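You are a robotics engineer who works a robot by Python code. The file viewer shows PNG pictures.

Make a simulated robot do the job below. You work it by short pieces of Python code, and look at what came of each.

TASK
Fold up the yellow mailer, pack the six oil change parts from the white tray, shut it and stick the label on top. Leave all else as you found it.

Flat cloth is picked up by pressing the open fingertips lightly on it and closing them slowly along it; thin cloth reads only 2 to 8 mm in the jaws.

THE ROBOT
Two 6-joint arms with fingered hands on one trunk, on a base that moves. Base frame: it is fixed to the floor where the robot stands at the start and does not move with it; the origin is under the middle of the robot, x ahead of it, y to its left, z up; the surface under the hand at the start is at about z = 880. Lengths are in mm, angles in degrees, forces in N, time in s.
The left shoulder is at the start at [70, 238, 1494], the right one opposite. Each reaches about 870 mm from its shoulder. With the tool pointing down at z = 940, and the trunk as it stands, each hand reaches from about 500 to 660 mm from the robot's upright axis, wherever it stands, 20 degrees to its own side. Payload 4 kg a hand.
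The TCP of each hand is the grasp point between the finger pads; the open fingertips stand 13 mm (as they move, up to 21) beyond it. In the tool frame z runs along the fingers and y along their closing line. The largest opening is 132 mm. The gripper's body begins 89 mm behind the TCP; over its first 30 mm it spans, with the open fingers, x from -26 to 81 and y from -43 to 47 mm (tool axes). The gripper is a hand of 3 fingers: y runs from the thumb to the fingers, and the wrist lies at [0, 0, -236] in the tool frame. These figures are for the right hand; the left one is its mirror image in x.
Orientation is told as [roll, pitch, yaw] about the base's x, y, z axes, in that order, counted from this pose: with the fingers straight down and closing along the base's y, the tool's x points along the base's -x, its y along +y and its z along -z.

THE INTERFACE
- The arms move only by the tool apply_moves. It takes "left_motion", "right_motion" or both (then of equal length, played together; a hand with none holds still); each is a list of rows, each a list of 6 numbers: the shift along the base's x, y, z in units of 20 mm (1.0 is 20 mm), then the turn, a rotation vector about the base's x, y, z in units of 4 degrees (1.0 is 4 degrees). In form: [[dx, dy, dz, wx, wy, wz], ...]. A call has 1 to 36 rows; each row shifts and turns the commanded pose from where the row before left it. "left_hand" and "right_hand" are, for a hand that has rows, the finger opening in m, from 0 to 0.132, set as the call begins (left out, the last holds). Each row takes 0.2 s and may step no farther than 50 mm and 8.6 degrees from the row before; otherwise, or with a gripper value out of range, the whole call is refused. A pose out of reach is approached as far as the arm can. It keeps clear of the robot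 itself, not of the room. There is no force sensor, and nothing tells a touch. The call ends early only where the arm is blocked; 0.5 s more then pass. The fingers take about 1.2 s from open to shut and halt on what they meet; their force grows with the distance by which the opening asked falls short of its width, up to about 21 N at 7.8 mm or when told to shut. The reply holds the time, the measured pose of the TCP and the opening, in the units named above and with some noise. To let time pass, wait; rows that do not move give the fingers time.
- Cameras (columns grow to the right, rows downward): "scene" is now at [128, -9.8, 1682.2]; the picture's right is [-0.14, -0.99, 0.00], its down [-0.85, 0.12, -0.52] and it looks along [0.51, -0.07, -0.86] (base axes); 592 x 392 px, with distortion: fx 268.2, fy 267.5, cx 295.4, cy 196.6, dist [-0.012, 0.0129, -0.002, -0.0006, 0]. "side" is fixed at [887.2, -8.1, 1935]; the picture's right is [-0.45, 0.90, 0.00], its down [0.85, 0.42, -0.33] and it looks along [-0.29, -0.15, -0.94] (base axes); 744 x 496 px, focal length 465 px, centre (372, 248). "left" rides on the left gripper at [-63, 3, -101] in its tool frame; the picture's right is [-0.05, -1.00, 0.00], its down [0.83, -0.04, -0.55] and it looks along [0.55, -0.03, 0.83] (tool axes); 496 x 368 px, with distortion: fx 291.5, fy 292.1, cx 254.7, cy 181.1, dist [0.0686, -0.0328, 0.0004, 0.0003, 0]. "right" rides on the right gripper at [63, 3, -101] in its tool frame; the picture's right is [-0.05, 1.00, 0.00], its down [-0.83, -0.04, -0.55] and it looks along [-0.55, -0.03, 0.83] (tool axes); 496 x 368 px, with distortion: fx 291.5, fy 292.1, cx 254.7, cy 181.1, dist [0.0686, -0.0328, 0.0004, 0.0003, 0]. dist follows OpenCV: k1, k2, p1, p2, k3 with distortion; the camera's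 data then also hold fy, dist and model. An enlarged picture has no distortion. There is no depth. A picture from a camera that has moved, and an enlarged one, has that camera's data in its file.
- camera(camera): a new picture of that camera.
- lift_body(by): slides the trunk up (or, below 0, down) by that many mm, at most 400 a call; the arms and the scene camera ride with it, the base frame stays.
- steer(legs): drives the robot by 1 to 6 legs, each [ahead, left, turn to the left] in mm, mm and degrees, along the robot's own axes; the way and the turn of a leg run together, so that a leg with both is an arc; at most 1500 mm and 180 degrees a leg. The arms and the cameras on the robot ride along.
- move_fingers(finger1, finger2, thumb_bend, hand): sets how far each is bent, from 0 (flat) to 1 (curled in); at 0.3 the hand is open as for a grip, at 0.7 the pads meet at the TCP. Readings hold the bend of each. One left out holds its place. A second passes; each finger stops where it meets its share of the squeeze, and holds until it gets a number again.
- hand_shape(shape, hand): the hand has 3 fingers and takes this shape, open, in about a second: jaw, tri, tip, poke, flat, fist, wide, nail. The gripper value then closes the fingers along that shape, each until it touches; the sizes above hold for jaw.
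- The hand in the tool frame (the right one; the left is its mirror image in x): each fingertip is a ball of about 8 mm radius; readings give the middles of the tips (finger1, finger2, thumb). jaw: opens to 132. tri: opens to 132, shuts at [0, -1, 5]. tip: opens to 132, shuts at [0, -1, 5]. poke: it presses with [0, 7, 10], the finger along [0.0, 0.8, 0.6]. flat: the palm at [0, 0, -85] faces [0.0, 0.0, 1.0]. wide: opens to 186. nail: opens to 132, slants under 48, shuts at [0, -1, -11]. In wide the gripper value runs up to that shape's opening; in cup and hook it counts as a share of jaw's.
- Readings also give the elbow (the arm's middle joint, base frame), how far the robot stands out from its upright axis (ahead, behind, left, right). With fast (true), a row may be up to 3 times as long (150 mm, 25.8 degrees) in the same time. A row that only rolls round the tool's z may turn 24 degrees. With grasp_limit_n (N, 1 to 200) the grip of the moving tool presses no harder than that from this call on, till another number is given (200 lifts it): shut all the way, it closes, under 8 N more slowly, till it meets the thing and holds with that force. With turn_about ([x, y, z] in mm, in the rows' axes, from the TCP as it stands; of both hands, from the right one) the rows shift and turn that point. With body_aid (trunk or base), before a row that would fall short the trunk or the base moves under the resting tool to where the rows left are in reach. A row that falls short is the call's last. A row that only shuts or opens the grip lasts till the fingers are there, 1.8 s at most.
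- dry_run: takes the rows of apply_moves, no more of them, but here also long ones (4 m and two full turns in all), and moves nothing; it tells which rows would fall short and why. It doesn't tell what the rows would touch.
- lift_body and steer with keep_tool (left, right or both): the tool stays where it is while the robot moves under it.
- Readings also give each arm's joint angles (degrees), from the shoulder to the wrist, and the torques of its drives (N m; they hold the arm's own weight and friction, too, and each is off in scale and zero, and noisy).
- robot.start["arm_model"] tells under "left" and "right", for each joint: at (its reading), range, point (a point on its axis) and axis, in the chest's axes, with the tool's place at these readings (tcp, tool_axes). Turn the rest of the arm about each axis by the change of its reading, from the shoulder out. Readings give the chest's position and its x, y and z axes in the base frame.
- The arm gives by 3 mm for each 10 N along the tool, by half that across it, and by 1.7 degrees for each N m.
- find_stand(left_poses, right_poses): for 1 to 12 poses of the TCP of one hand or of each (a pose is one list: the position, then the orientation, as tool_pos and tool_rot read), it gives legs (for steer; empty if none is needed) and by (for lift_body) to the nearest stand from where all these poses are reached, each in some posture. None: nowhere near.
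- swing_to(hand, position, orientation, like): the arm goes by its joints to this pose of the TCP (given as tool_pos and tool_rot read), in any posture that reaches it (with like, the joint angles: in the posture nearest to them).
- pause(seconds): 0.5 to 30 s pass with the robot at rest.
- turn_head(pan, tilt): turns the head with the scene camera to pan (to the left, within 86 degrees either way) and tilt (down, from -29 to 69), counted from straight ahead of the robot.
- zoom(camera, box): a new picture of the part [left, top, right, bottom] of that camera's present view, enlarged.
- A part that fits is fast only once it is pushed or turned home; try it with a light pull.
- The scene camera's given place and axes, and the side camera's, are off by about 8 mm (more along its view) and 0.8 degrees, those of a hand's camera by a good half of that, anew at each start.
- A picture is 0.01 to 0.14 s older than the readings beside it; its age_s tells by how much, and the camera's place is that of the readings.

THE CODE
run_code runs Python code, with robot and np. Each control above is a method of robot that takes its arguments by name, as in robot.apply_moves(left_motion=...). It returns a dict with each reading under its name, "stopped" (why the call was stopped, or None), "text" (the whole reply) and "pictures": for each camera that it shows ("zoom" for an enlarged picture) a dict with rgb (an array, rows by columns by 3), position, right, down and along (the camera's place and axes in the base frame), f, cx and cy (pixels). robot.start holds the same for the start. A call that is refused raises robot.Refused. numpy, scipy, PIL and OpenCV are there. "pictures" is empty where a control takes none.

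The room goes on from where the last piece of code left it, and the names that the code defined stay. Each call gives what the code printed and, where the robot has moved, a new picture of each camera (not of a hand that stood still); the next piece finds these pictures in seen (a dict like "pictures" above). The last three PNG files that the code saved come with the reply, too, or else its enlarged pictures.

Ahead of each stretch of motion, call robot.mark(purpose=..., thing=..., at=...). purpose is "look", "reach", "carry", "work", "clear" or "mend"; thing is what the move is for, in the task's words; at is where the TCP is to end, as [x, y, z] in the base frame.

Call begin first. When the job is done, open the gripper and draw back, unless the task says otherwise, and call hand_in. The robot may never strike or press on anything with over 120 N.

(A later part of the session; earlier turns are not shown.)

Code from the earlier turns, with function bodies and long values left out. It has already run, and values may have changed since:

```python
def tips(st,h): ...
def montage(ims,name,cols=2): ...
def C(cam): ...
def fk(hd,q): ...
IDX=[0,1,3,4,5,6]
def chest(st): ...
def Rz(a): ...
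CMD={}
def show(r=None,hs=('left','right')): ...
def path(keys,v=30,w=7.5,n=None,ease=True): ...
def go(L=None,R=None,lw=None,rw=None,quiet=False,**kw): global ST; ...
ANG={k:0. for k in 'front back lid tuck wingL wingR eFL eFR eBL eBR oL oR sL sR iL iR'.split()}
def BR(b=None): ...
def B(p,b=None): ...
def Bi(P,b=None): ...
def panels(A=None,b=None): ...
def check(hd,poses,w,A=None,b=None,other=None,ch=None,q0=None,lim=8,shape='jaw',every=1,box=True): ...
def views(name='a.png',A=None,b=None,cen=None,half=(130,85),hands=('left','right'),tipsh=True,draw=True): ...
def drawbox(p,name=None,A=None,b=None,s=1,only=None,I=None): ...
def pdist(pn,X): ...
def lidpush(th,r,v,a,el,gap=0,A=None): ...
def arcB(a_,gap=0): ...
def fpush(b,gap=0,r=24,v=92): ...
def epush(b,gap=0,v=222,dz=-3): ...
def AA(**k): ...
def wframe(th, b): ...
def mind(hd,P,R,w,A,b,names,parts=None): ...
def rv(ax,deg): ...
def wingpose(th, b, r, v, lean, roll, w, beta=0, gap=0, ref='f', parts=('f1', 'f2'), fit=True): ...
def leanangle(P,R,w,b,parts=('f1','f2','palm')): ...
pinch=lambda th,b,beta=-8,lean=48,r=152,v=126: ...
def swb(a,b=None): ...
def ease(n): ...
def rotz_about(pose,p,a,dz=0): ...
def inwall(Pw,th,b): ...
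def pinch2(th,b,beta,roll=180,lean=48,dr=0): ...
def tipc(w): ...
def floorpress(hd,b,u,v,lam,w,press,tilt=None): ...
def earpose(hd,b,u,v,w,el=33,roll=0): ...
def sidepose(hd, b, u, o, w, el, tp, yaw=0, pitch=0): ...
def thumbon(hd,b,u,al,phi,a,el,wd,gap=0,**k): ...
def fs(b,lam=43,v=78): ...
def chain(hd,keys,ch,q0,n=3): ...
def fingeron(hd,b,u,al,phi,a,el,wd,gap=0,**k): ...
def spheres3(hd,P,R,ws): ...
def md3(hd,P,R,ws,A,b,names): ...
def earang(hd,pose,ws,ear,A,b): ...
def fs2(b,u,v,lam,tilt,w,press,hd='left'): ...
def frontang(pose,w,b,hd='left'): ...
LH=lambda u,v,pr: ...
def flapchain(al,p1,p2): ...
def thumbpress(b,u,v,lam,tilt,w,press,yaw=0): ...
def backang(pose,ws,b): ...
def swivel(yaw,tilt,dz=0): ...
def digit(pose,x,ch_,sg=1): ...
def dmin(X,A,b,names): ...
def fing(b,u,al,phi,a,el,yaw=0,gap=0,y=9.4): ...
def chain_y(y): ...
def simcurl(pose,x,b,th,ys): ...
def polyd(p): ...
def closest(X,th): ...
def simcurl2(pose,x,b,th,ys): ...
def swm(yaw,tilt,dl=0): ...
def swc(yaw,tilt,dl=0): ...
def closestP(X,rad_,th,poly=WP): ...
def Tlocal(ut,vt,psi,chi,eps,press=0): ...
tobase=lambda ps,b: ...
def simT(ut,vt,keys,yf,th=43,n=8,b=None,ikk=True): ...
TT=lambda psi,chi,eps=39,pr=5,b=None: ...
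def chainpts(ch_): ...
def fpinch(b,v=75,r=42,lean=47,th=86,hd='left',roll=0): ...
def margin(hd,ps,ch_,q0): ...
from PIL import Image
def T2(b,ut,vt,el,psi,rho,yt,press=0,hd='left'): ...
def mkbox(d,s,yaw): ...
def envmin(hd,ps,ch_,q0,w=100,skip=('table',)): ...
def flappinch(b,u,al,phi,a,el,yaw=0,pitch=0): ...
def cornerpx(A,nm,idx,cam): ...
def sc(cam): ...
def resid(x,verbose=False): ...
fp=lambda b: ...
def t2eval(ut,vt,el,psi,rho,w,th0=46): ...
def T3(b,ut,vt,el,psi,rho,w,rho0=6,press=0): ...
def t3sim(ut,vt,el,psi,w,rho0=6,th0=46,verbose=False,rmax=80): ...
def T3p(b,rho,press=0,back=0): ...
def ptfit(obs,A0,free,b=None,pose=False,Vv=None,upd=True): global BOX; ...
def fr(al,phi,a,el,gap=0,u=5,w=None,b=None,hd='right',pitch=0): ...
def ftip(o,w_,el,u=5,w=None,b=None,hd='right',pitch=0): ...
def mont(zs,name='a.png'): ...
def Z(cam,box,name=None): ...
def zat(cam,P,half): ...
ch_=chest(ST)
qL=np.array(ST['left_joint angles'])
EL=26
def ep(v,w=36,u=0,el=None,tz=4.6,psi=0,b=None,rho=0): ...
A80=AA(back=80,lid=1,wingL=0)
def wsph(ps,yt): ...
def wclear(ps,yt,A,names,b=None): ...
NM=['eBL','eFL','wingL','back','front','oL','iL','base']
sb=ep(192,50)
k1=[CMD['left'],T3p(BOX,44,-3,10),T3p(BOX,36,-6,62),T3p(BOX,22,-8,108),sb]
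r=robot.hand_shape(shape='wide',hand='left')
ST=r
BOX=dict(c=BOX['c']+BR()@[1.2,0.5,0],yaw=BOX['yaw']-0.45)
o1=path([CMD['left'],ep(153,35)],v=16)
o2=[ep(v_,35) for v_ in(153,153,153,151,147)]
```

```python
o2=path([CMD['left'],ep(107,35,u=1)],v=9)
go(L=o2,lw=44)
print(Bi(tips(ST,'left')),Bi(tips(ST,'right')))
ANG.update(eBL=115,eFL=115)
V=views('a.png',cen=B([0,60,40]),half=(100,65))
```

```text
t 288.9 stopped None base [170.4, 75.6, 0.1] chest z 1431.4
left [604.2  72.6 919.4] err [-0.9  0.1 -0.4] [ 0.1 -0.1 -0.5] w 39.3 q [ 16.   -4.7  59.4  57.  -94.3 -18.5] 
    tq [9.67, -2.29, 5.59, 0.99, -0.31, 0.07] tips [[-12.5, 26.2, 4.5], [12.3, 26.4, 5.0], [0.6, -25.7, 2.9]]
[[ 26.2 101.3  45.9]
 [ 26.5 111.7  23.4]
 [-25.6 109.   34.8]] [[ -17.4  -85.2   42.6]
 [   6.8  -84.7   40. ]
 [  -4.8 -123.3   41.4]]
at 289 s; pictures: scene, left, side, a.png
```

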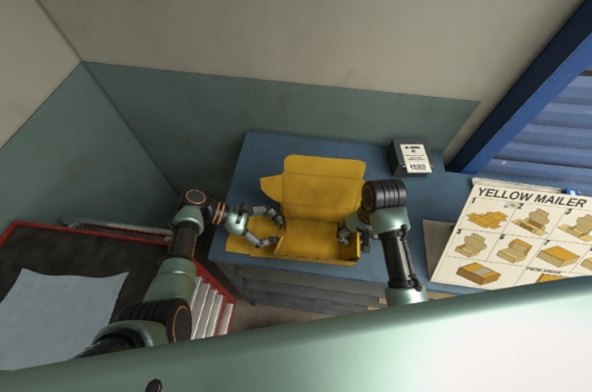

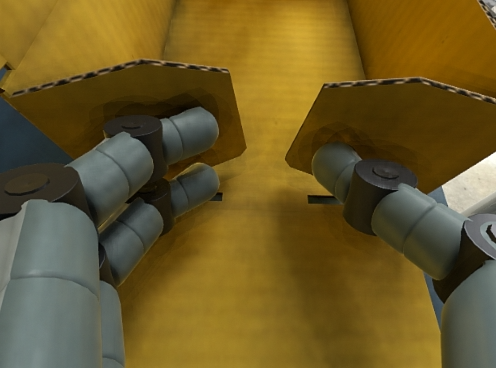

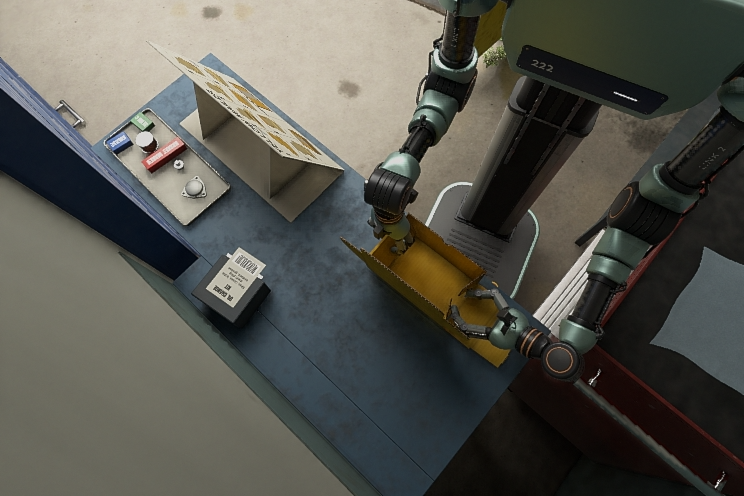

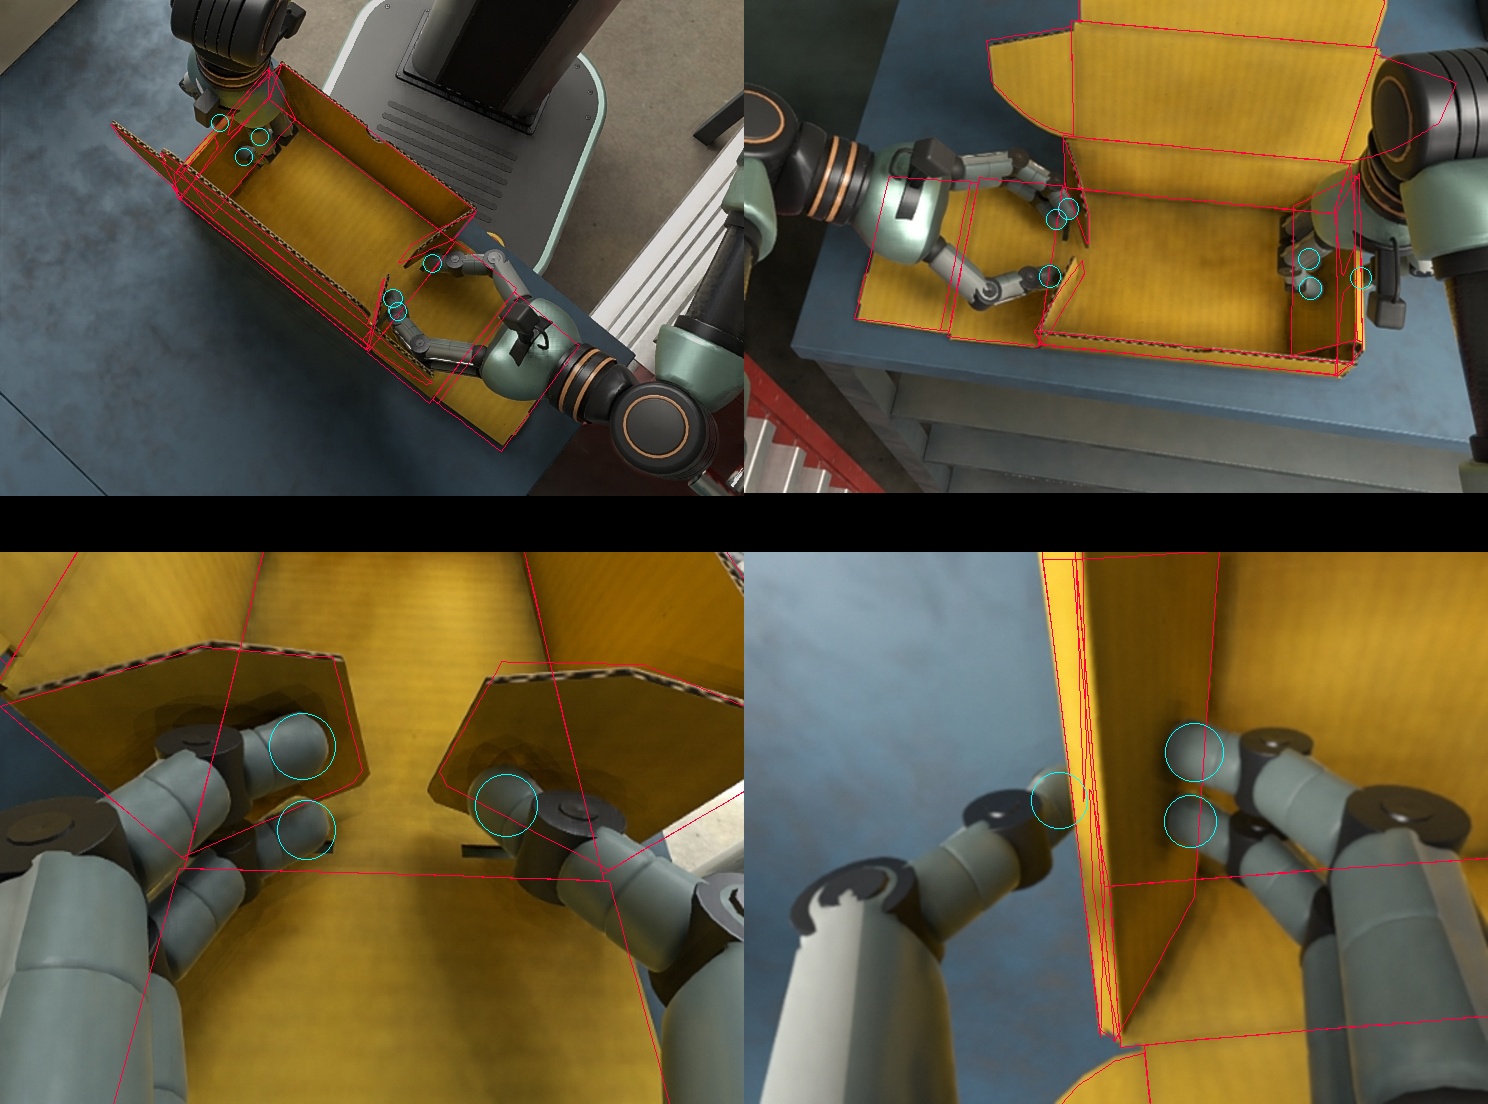

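```python
o2=path([CMD['left'],ep(97,34,u=1,psi=-3),ep(88,34,u=1,psi=-5)],v=7,ease=False)
o2=o2+path([o2[-1],ep(138,38,u=0,psi=-3)],v=18,ease=False)
check('left',o2,56,box=False)
go(L=o2,lw=56)
print(Bi(tips(ST,'left')),Bi(tips(ST,'right')))
ANG.update(eBL=80,eFL=80)
V=views('a.png',cen=B([0,60,40]),half=(100,65))
A80=AA()
for yt in(37,60,75,88,101): print('open',yt,wclear(CMD['left'],yt,A80,NM))
for v_ in(125,110,98): print('in',v_,wclear(ep(v_,38,psi=-3),101,A80,NM),envmin('left',ep(v_,38,psi=-3),ch_,qL)[:3])
for yt in(85,80,78,76): print('cl',yt,wclear(ep(98,38,psi=-3),yt,AA(back=90,front=90),NM))
```

```text
0 [603  66 919] [ 15  -5  60  57 -92 -17]  
1 [602  60 919] [ 13  -6  62  57 -91 -16]  
2 [600  54 919] [ 12  -7  64  57 -90 -15]  
3 [604  70 920] [ 13  -5  63  58 -91 -16]  
4 [608  87 921] [ 14  -3  62  60 -92 -16]  
5 [611 103 923] [ 15  -1  61  61 -93 -17]  
t 290.6 stopped None base [170.4, 75.5, 0.1] chest z 1431.4
left [610.1 100.7 921.7] err [-1.4 -2.1 -1.1] [ 0.1  0.2 -0.2] w 51.1 q [ 14.6  -1.2  62.   60.9 -93.8 -16.8] 
    tq [9.73, -0.92, 5.32, 0.62, -0.14, 0.08] tips [[-11.5, 34.1, 4.1], [12.5, 33.4, 5.3], [0.1, -34.6, 4.2]]
[[ 33.5 132.7  47.3]
 [ 32.3 142.1  25.2]
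 [-35.4 134.3  37.1]] [[ -18.4  -86.9   43. ]
 [   5.8  -86.4   40.4]
 [  -5.9 -125.    41.8]]
open 37 [(7.4, 'eBL', 'f1', 0), (18.2, 'eBL', 'f2', 0), (8.9, 'eFL', 'th', 0)]
open 60 [(12.5, 'eBL', 'f1', 0), (18.7, 'oL', 'f2', 0), (11.6, 'eFL', 'th', 0)]
open 75 [(16.1, 'eBL', 'f1', 0), (19.5, 'oL', 'f2', 0), (13.7, 'eFL', 'th', 0)]
open 88 [(23.1, 'wingL', 'f1', 26), (27.2, 'oL', 'f2', 26), (23.4, 'eFL', 'th', 0)]
open 101 [(26.8, 'wingL', 'f1', 21), (34.2, 'oL', 'f2', 21), (35.5, 'eFL', 'th', 0)]
in 125 [(18.6, 'wingL', 'f1', 21), (34.2, 'oL', 'f2', 21), (25.1, 'eFL', 'th', 26)] (8, 35, 'chest')
in 110 [(9.4, 'wingL', 'f1', 20), (25.8, 'back', 'f2', 25), (14.4, 'eFL', 'th', 21)] (6, 39, 'chest')
in 98 [(2.5, 'wingL', 'f1', 17), (16.3, 'back', 'f2', 21), (5.2, 'eFL', 'th', 20)] (5, 44, 'chest')
cl 85 [(0.5, 'back', 'f1', 21), (6.2, 'back', 'f2', 25), (0.8, 'eFL', 'th', 20)]
cl 80 [(-3.4, 'back', 'f1', 21), (1.1, 'back', 'f2', 25), (-3.0, 'eFL', 'th', 20)]
cl 78 [(-5.0, 'back', 'f1', 21), (-0.9, 'back', 'f2', 25), (-4.5, 'eFL', 'th', 20)]
cl 76 [(-6.6, 'back', 'f1', 21), (-2.9, 'back', 'f2', 25), (-6.0, 'eFL', 'th', 20)]
at 291 s; pictures: scene, left, side, a.png
```

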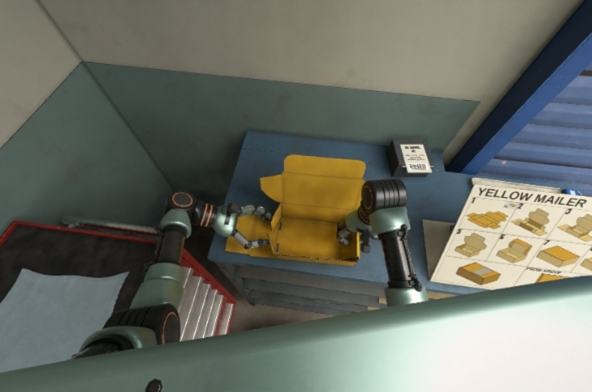

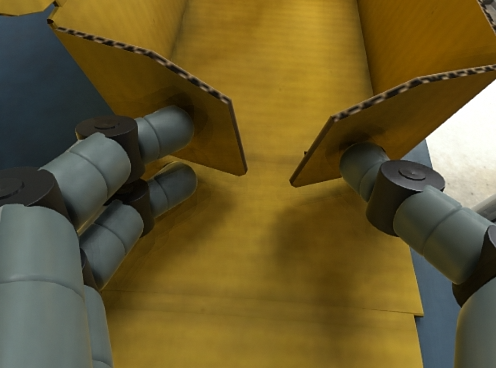

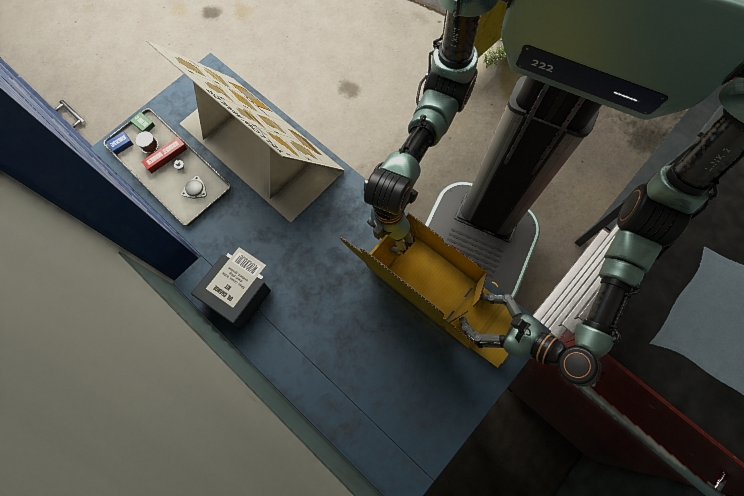

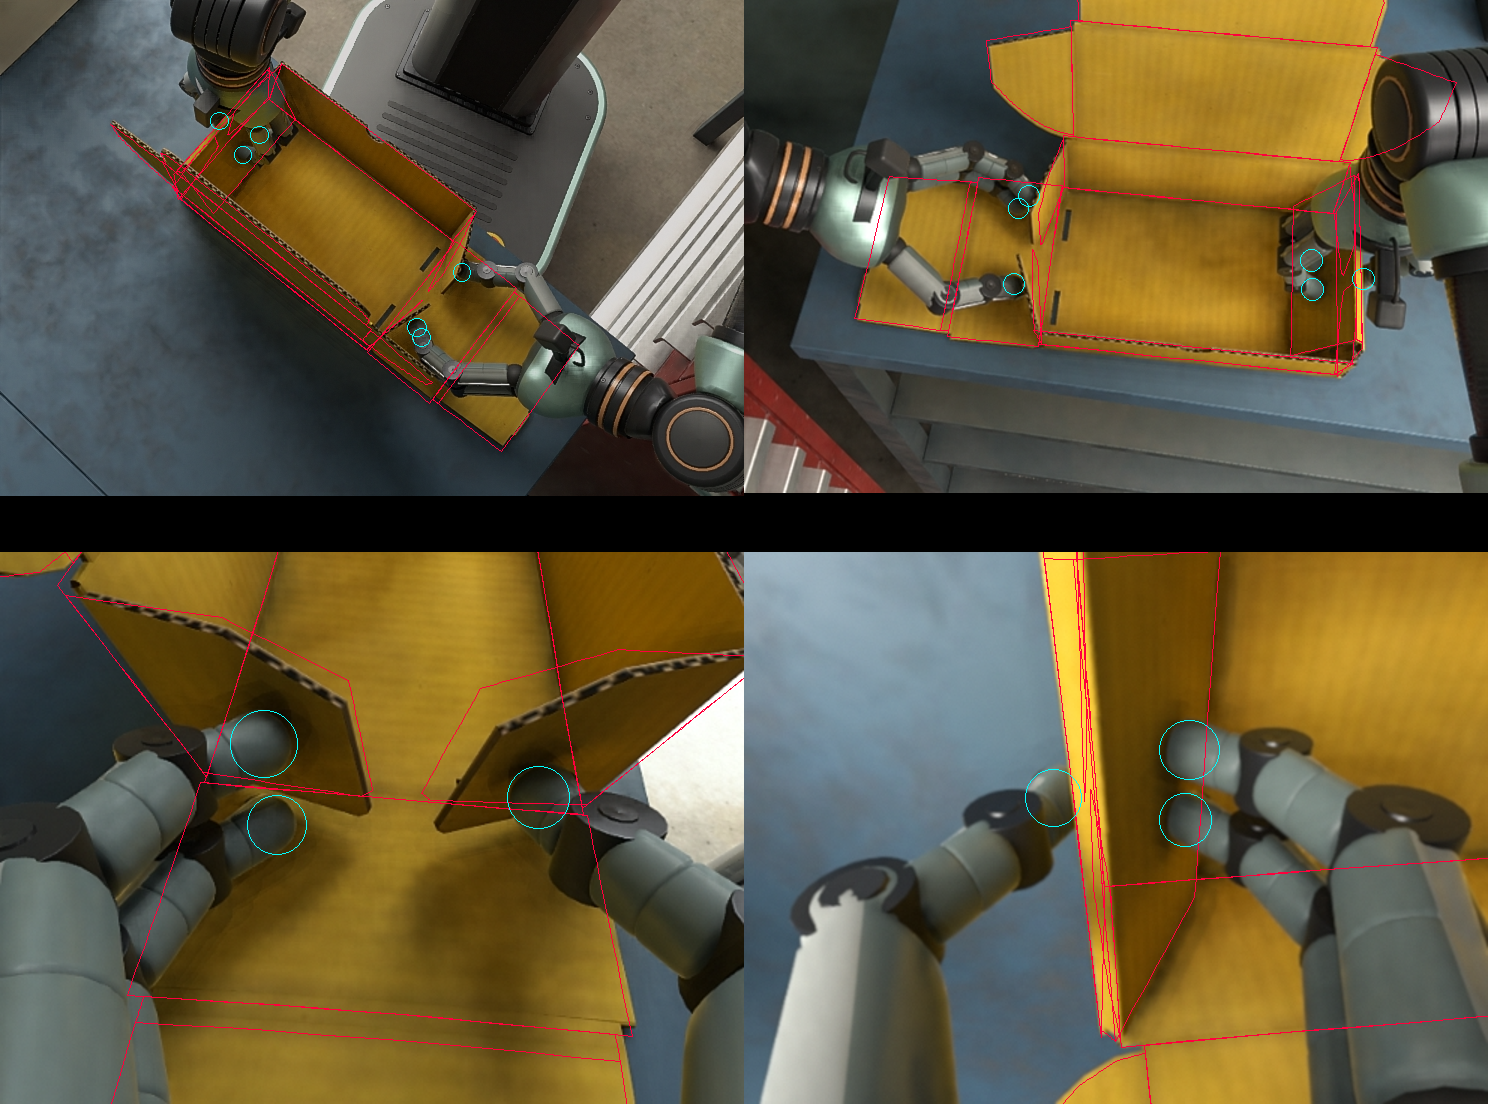

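```python
ANG.update(eBL=70,eFL=69)
o2=[ep(v_,37,psi=-3) for v_ in(141,142,141,134,122,110,103)]
robot.mark(purpose='work',thing='yellow mailer (clamp the front and back walls upright)',at=o2[-1][0].round().tolist())
go(L=o2,lw=186,quiet=True)
print(Bi(tips(ST,'left')))
go(L=[o2[-1]]*2,lw=128)
print(Bi(tips(ST,'left')),Bi(tips(ST,'right')),ST['left_bend'])
V=views('a.png',A=AA(back=90,front=90),cen=B([0,0,40]),half=(115,75))
```

```text
[[  99.4  117.6   52.6]
 [  98.9  129.    32.4]
 [-104.2  115.8   45.1]]
t 294.9 stopped None base [170.4, 75.6, 0.1] chest z 1431.6
left [602.1  72.1 921.6] err [-0.8  3.2 -0.2] [ 0.4  0.1 -0.4] w 131.4 q [ 13.   -4.7  63.9  57.5 -92.6 -15.8] 
    tq [7.85, -3.27, 5.24, 1.12, 0.02, 0.1] tips [[-12.5, 77.7, 3.7], [12.3, 70.5, 6.0], [-0.4, -75.8, 3.5]]
[[ 76.2 104.7  48.2]
 [ 68.6 113.4  25. ]
 [-77.4 103.3  37.8]] [[ -18.5  -85.6   42.2]
 [   5.7  -85.3   39.6]
 [  -6.9 -123.6   41.6]] [0.27, 0.32, 0.31]
at 295 s; pictures: scene, left, side, a.png
```

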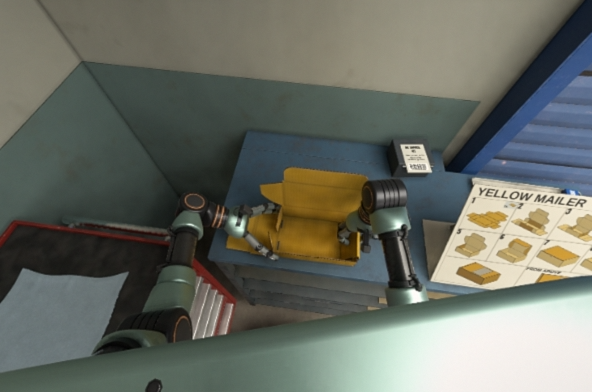

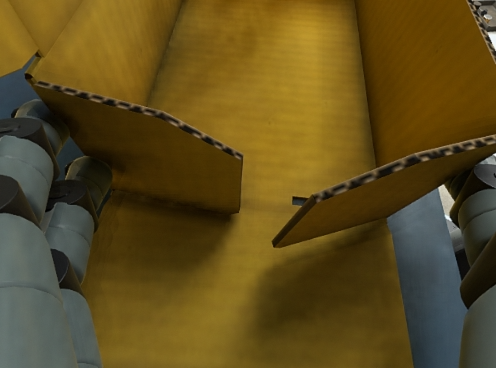

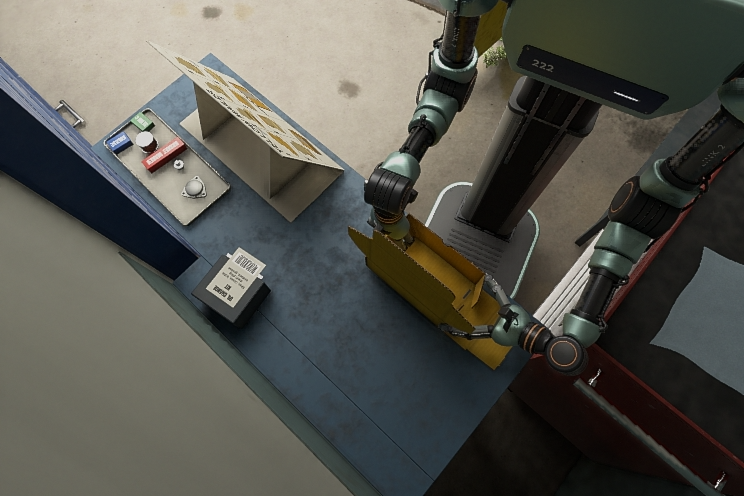

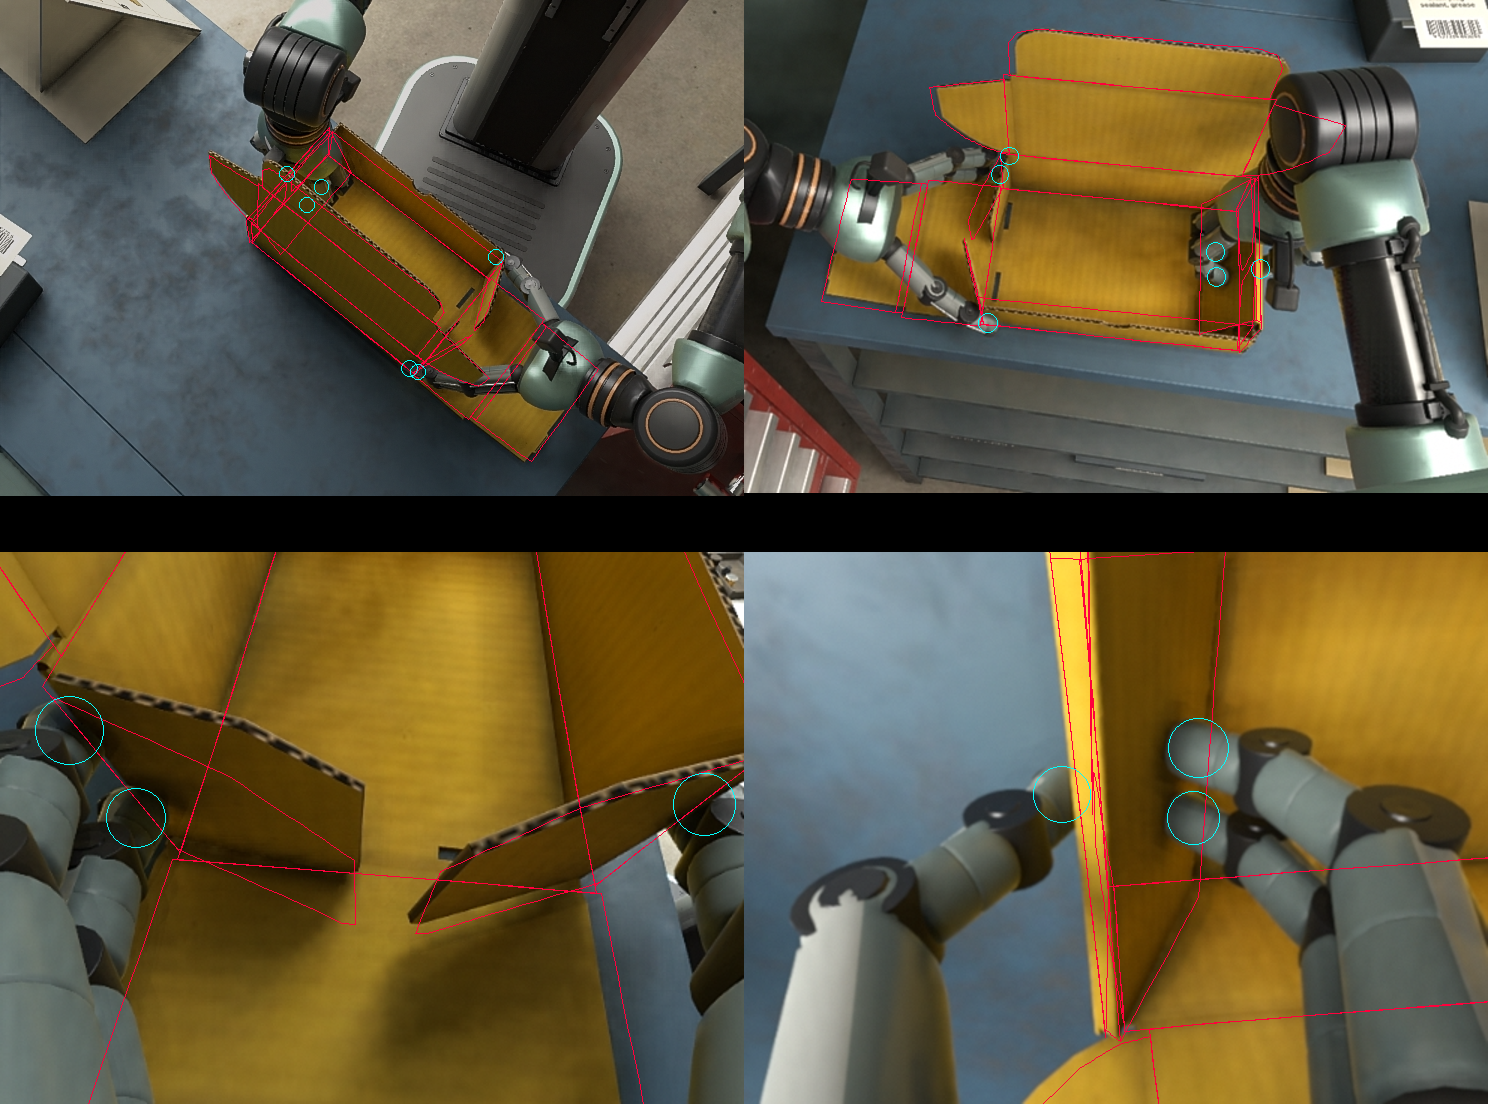

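```python
ANG.update(back=90,front=87,eBL=83,eFL=69)
Pc,Rc=CMD['right']
robot.mark(purpose='work',thing='yellow mailer (press the right inner wall out against the ears)',at=Pc.round().tolist())
go(R=[(Pc+BR()@[0,-1.0,0],Rc)],rw=0)
print(Bi(tips(ST,'left')),Bi(tips(ST,'right')),ST['right_bend'])
V=views('a.png',cen=B([0,-100,35]),half=(55,36),draw=False)
```

```text
t 295.8 stopped None base [170.4, 75.6, 0.1] chest z 1431.6
right [ 545.2 -135.7  928.2] err [-1.9  1.3  3.2] [0.  0.1 0.4] w 22.5 q [  -7.9   -1.   113.4    3.  -104.5  -76. ] 
    tq [4.68, -0.98, 5.26, 0.35, -0.09, -0.06] tips [[11.3, 16.1, 4.5], [-11.8, 14.9, 5.5], [0.8, -20.9, 2.7]]
[[ 76.2 103.3  46.4]
 [ 66.7 111.6  24.9]
 [-78.  102.6  37.3]] [[ -18.   -89.1   42.1]
 [   5.1  -89.9   40.9]
 [  -6.9 -126.    41.3]] [0.66, 0.66, 0.61]
at 296 s; pictures: scene, side, a.png
```

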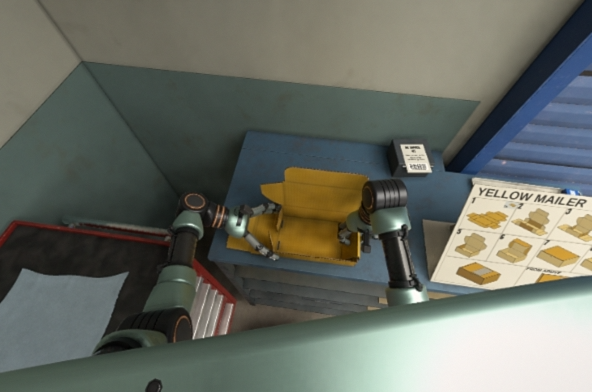

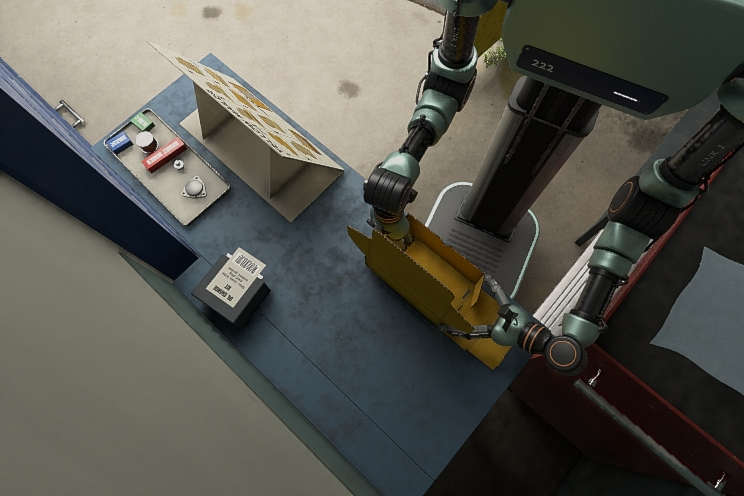

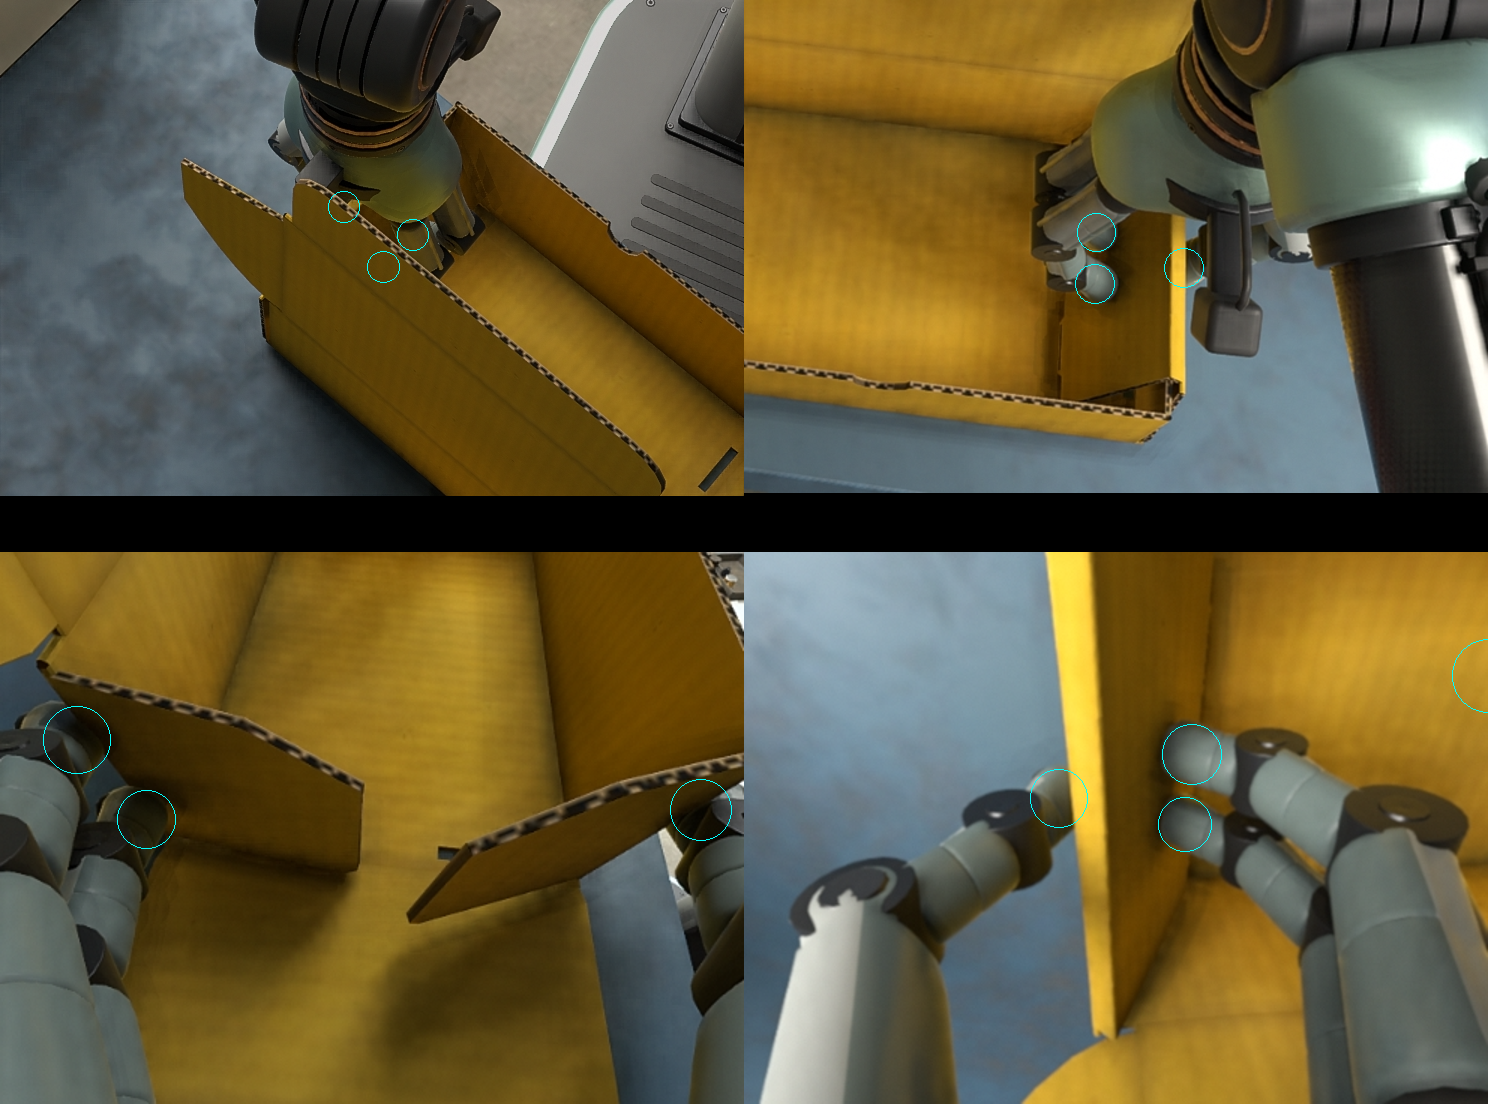

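```python
Pc,Rc=CMD['right']
o1=[(Pc+BR()@[0,-2.0*t,-16*t],Rc) for t in np.linspace(0,1,6)[1:]]
go(R=o1,rw=0)
print(Bi(tips(ST,'left')),Bi(tips(ST,'right')),ST['right_bend'])
V=views('a.png',cen=B([0,-100,35]),half=(55,36),draw=False,hands=('right',))
```

```text
t 297.3 stopped None base [170.4, 75.6, 0.1] chest z 1431.9
right [ 545.9 -134.7  926.4] err [-0.7  4.3 17.4] [ 0.1 -0.5  0.4] w 24.0 q [  -7.9   -0.5  112.6    3.7 -103.3  -75.8] 
    tq [-3.79, 0.32, -5.26, -0.12, 1.1, -0.1] tips [[12.0, 15.8, 3.6], [-12.6, 15.5, 3.4], [0.5, -19.7, 2.0]]
[[ 77.2 105.1  47.9]
 [ 67.1 112.4  25.4]
 [-77.5 103.7  37.4]] [[ -18.2  -88.4   41.1]
 [   6.4  -88.3   41.5]
 [  -6.2 -123.7   40.2]] [0.66, 0.66, 0.61]
at 297 s; pictures: scene, side, a.png
```

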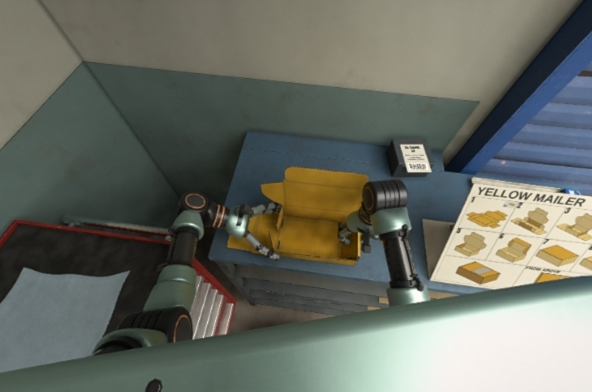

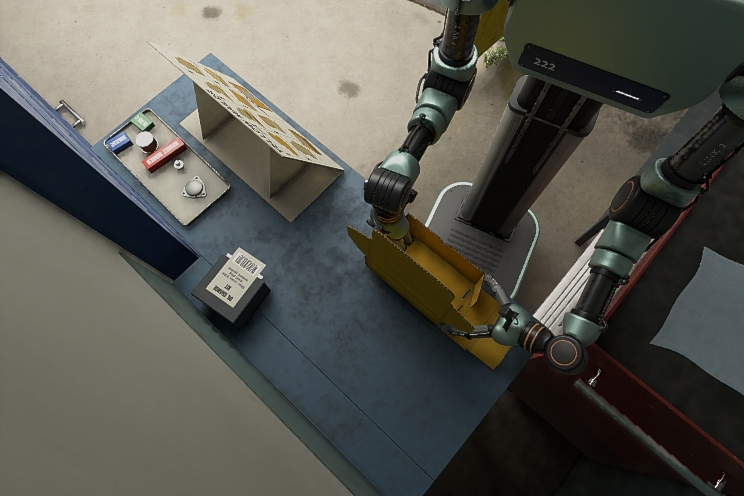

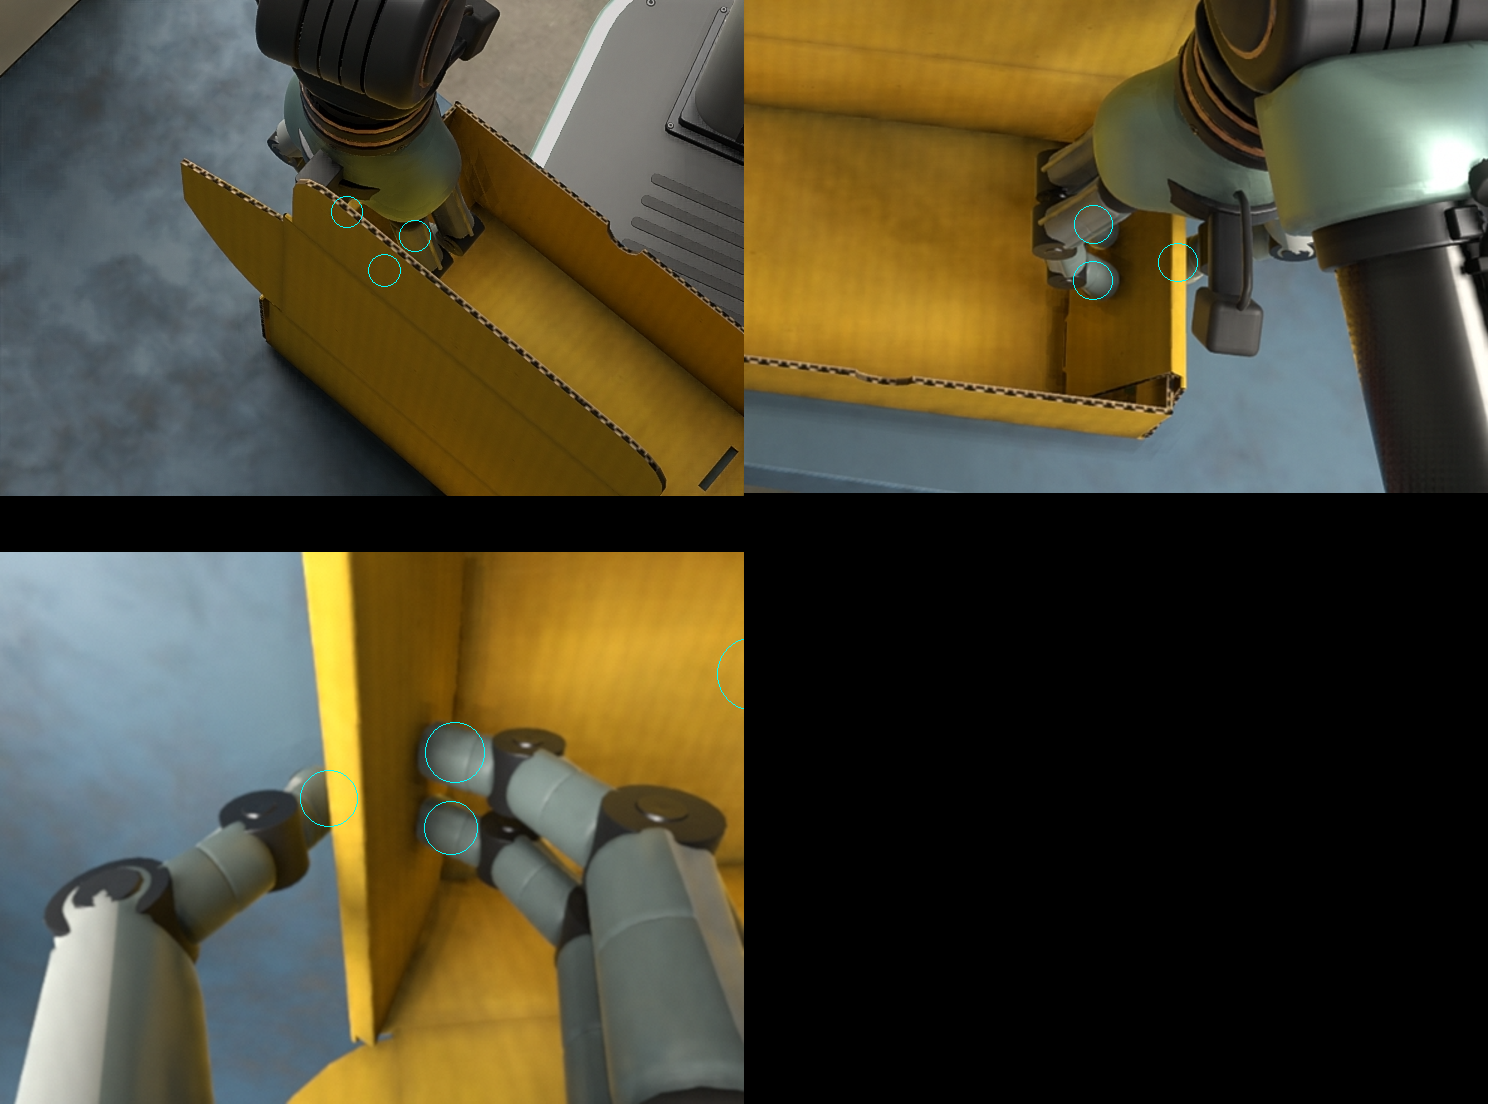

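```python
def jac(hd,st=None):
    st=st or ST;q=np.array(st[hd+'_joint angles']);p,Rq,pts,axs=fk(hd,q);cp,cR=chest(st)
    return np.array([np.r_[cR@np.cross(axs[i],p-pts[i])/1000,cR@axs[i]] for i in IDX])
J=jac('right')
def force(dt,J): 
    f=np.linalg.lstsq(J[:,:3],-np.array(dt),rcond=None)[0];return f@BR()
free=np.array([5.3,0,6.3,0.1,0,0])
for nm_,tq in[('105',[4.94,0.47,5.37,0.0,-0.12,-0.13]),('134',[4.64,0.8,5.66,-0.31,-0.27,-0.13]),('2',[1.7,3.29,3.02,-0.95,-0.07,0.0]),('3',[3.73,-1.11,5.0,0.0,-0.25,-0.14]),('5',[2.4,1.1,4.05,-0.5,-0.75,0.04]),('7',[4.68,-0.98,5.26,0.35,-0.09,-0.06]),('8',[-3.79,0.32,-5.26,-0.12,1.1,-0.1])]:
    print(nm_,'force on hand (u,v,w)',force(np.array(tq)-free,J))
ANG.update(oR=87,sR=38,iR=121)
BOXs=dict(c=BOX['c']+BR()@[0,-2,0],yaw=BOX['yaw'])
VZ=dict(scene=zat('scene',B([-50,-105,45]),17),s2=zat('scene',B([45,-95,15]),17),right=zat('right',B([64,-112,66]),35),r2=zat('right',B([20,-85,8]),110))
ims=[drawbox(p,None,None,BOXs,744/p['rgb'].shape[1]) for p in VZ.values()]
montage(ims,'b.png')
from PIL import ImageEnhance
montage([ImageEnhance.Brightness(Image.fromarray(z['rgb']).resize((744,int(744*z['rgb'].shape[0]/z['rgb'].shape[1])),Image.BICUBIC)).enhance(1.5) for z in VZ.values()],'a.png')
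```

```text
105 force on hand (u,v,w) [-0.8  0.6  2.8]
134 force on hand (u,v,w) [0.2 1.8 1.4]
2 force on hand (u,v,w) [-0.8  6.2 10.2]
3 force on hand (u,v,w) [ 1.4 -1.7  3.6]
5 force on hand (u,v,w) [2.  2.8 5.4]
7 force on hand (u,v,w) [ 0.1 -2.1  3.2]
8 force on hand (u,v,w) [-5.5 -2.5 39.5]
at 297 s; pictures: b.png, a.png
```

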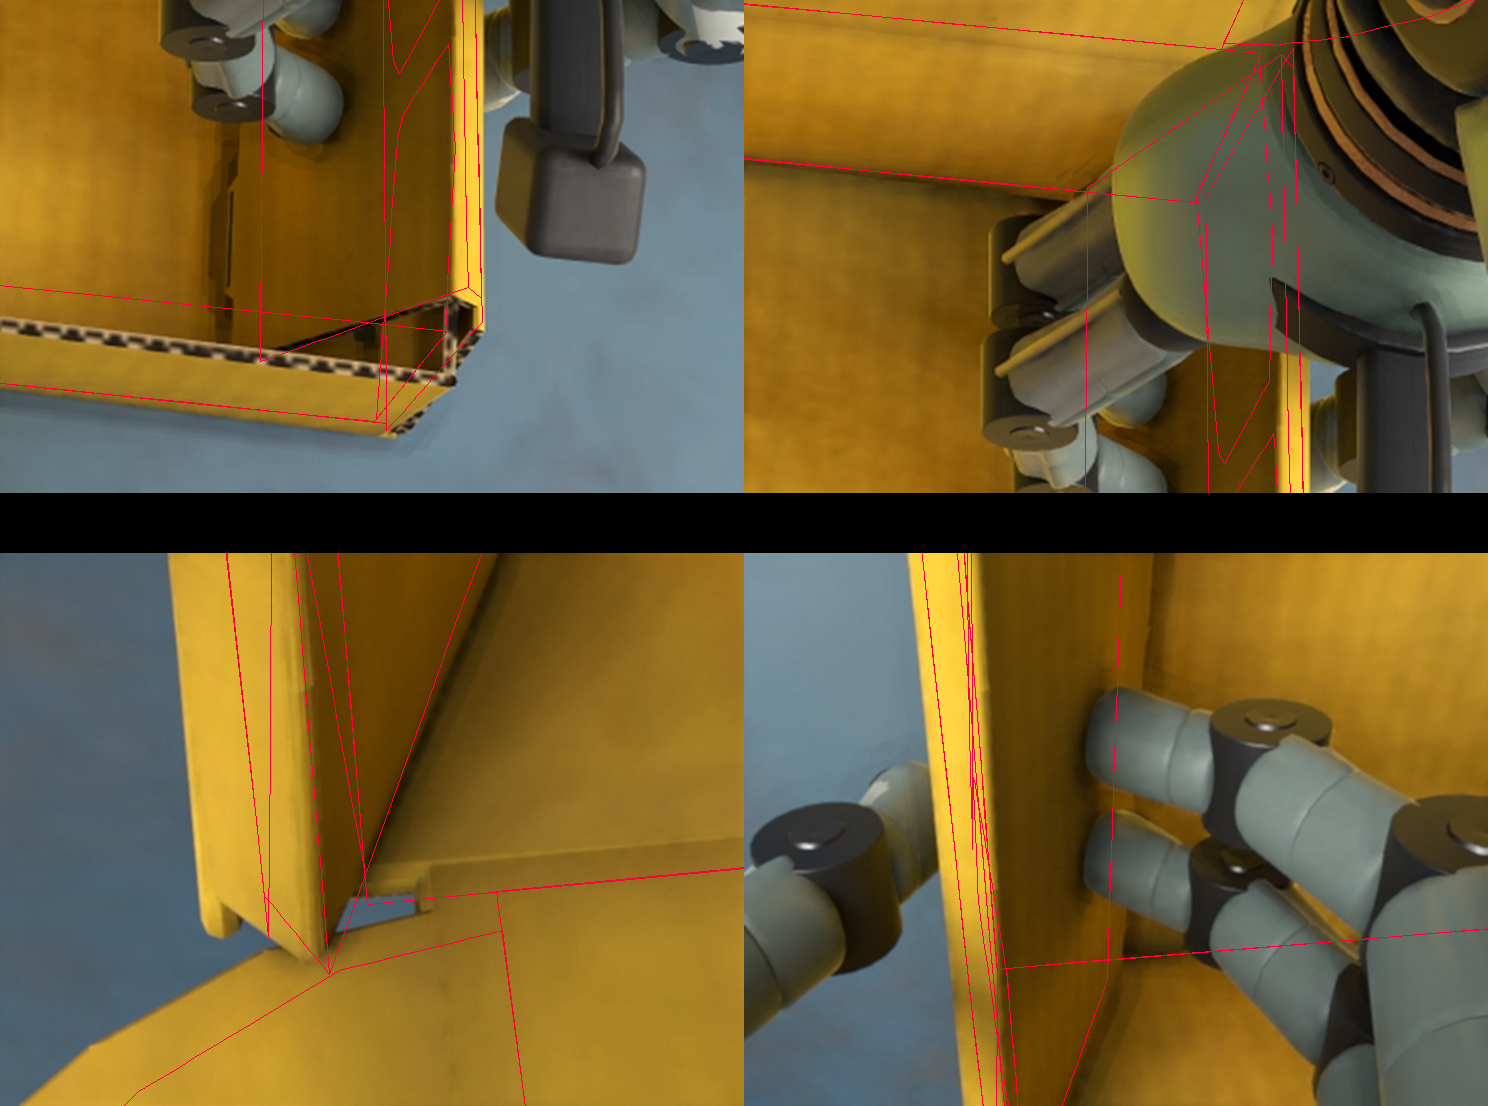

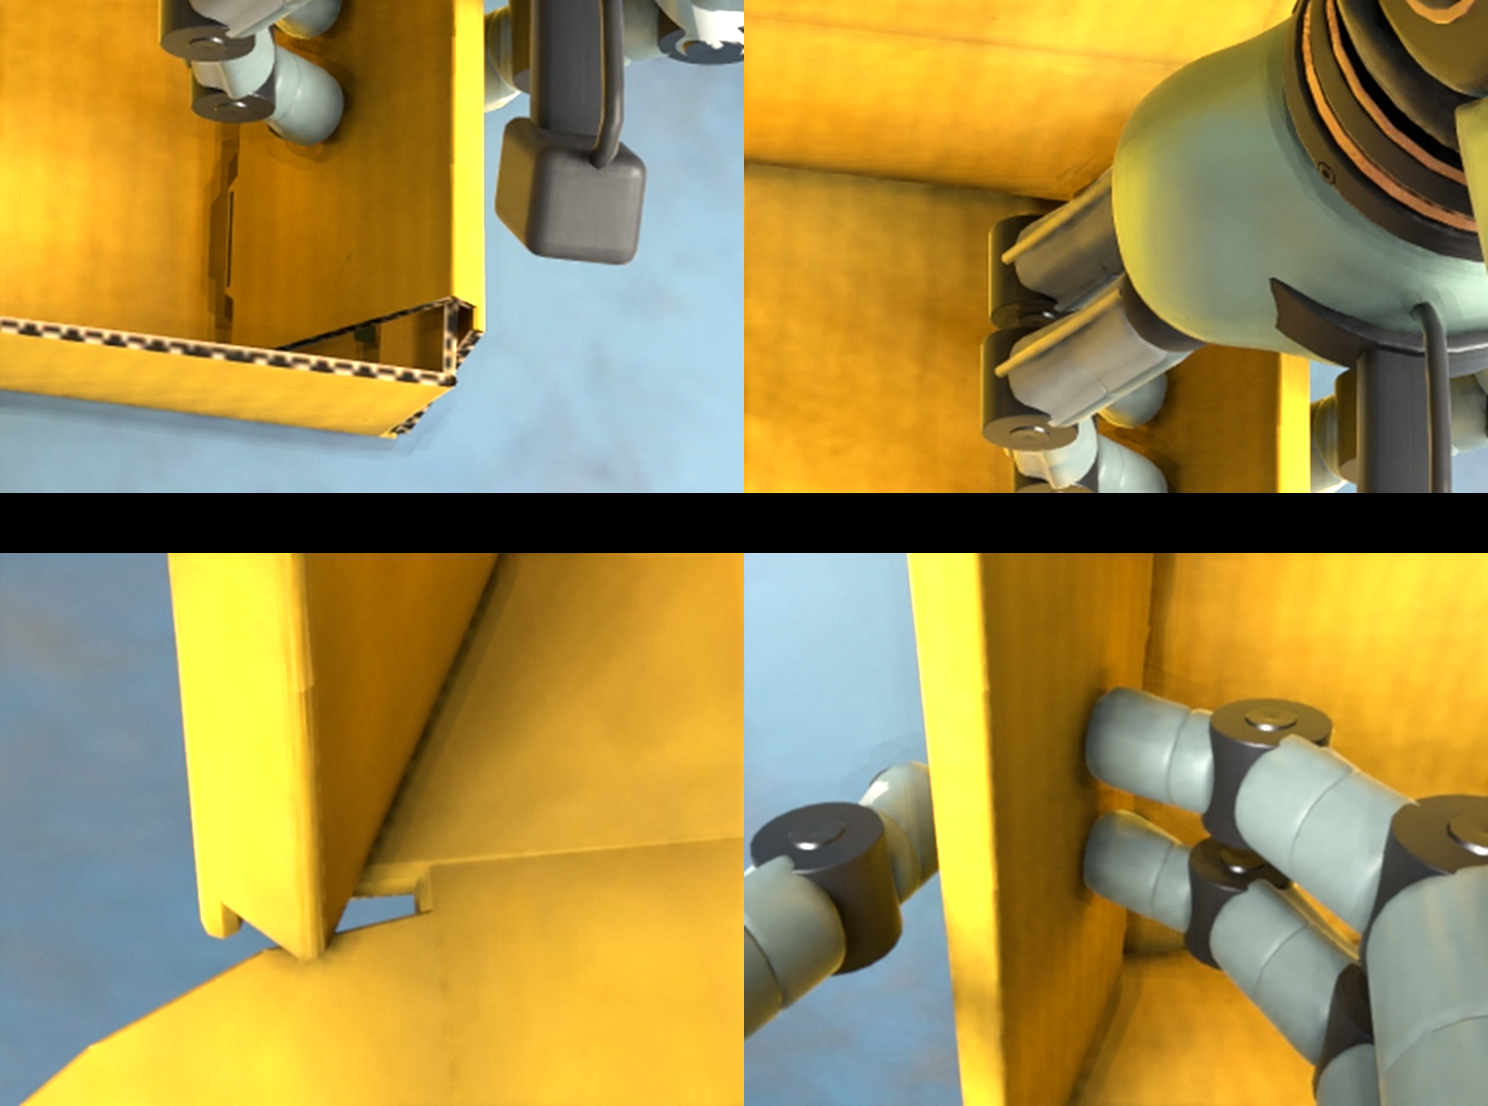

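```python
Pc,Rc=CMD['right']
robot.mark(purpose='mend',thing='yellow mailer (ease the fold off the front ear)',at=(Pc+[0,0,14]).round().tolist())
go(R=[(Pc+BR()@[0,2.5,10],Rc),(Pc+BR()@[0,5,15],Rc)],rw=31)
print(Bi(tips(ST,'left')),Bi(tips(ST,'right')),ST['left_bend'],ST['left_width'])
VZ=dict(scene=zat('scene',B([-50,-105,45]),17),s2=zat('scene',B([-50,105,45]),17),side=zat('side',B([-20,0,50]),70),left=C('left'))
montage([drawbox(p,None,AA(front=88,back=90),BOX,744/p['rgb'].shape[1]) for p in VZ.values()],'b.png')
```

```text
t 298.2 stopped None base [170.4, 75.6, 0.1] chest z 1431.2
right [ 546.8 -132.1  926.8] err [-1.   2.   2.8] [0.  0.2 0.3] w 31.8 q [  -7.7   -1.7  112.9    2.3 -104.3  -76.3] 
    tq [6.6, -2.19, 6.82, 0.45, 0.43, 0.02] tips [[11.6, 18.2, 3.7], [-12.0, 18.6, 5.0], [0.4, -25.5, 3.3]]
[[ 75.8 102.4  46.9]
 [ 66.4 111.   24.3]
 [-70.7 100.7  36.9]] [[ -17.6  -83.2   41.6]
 [   6.   -82.4   40.3]
 [  -5.9 -126.7   38.9]] [0.29, 0.35, 0.31] 131.0
at 298 s; pictures: scene, right, side, b.png
```

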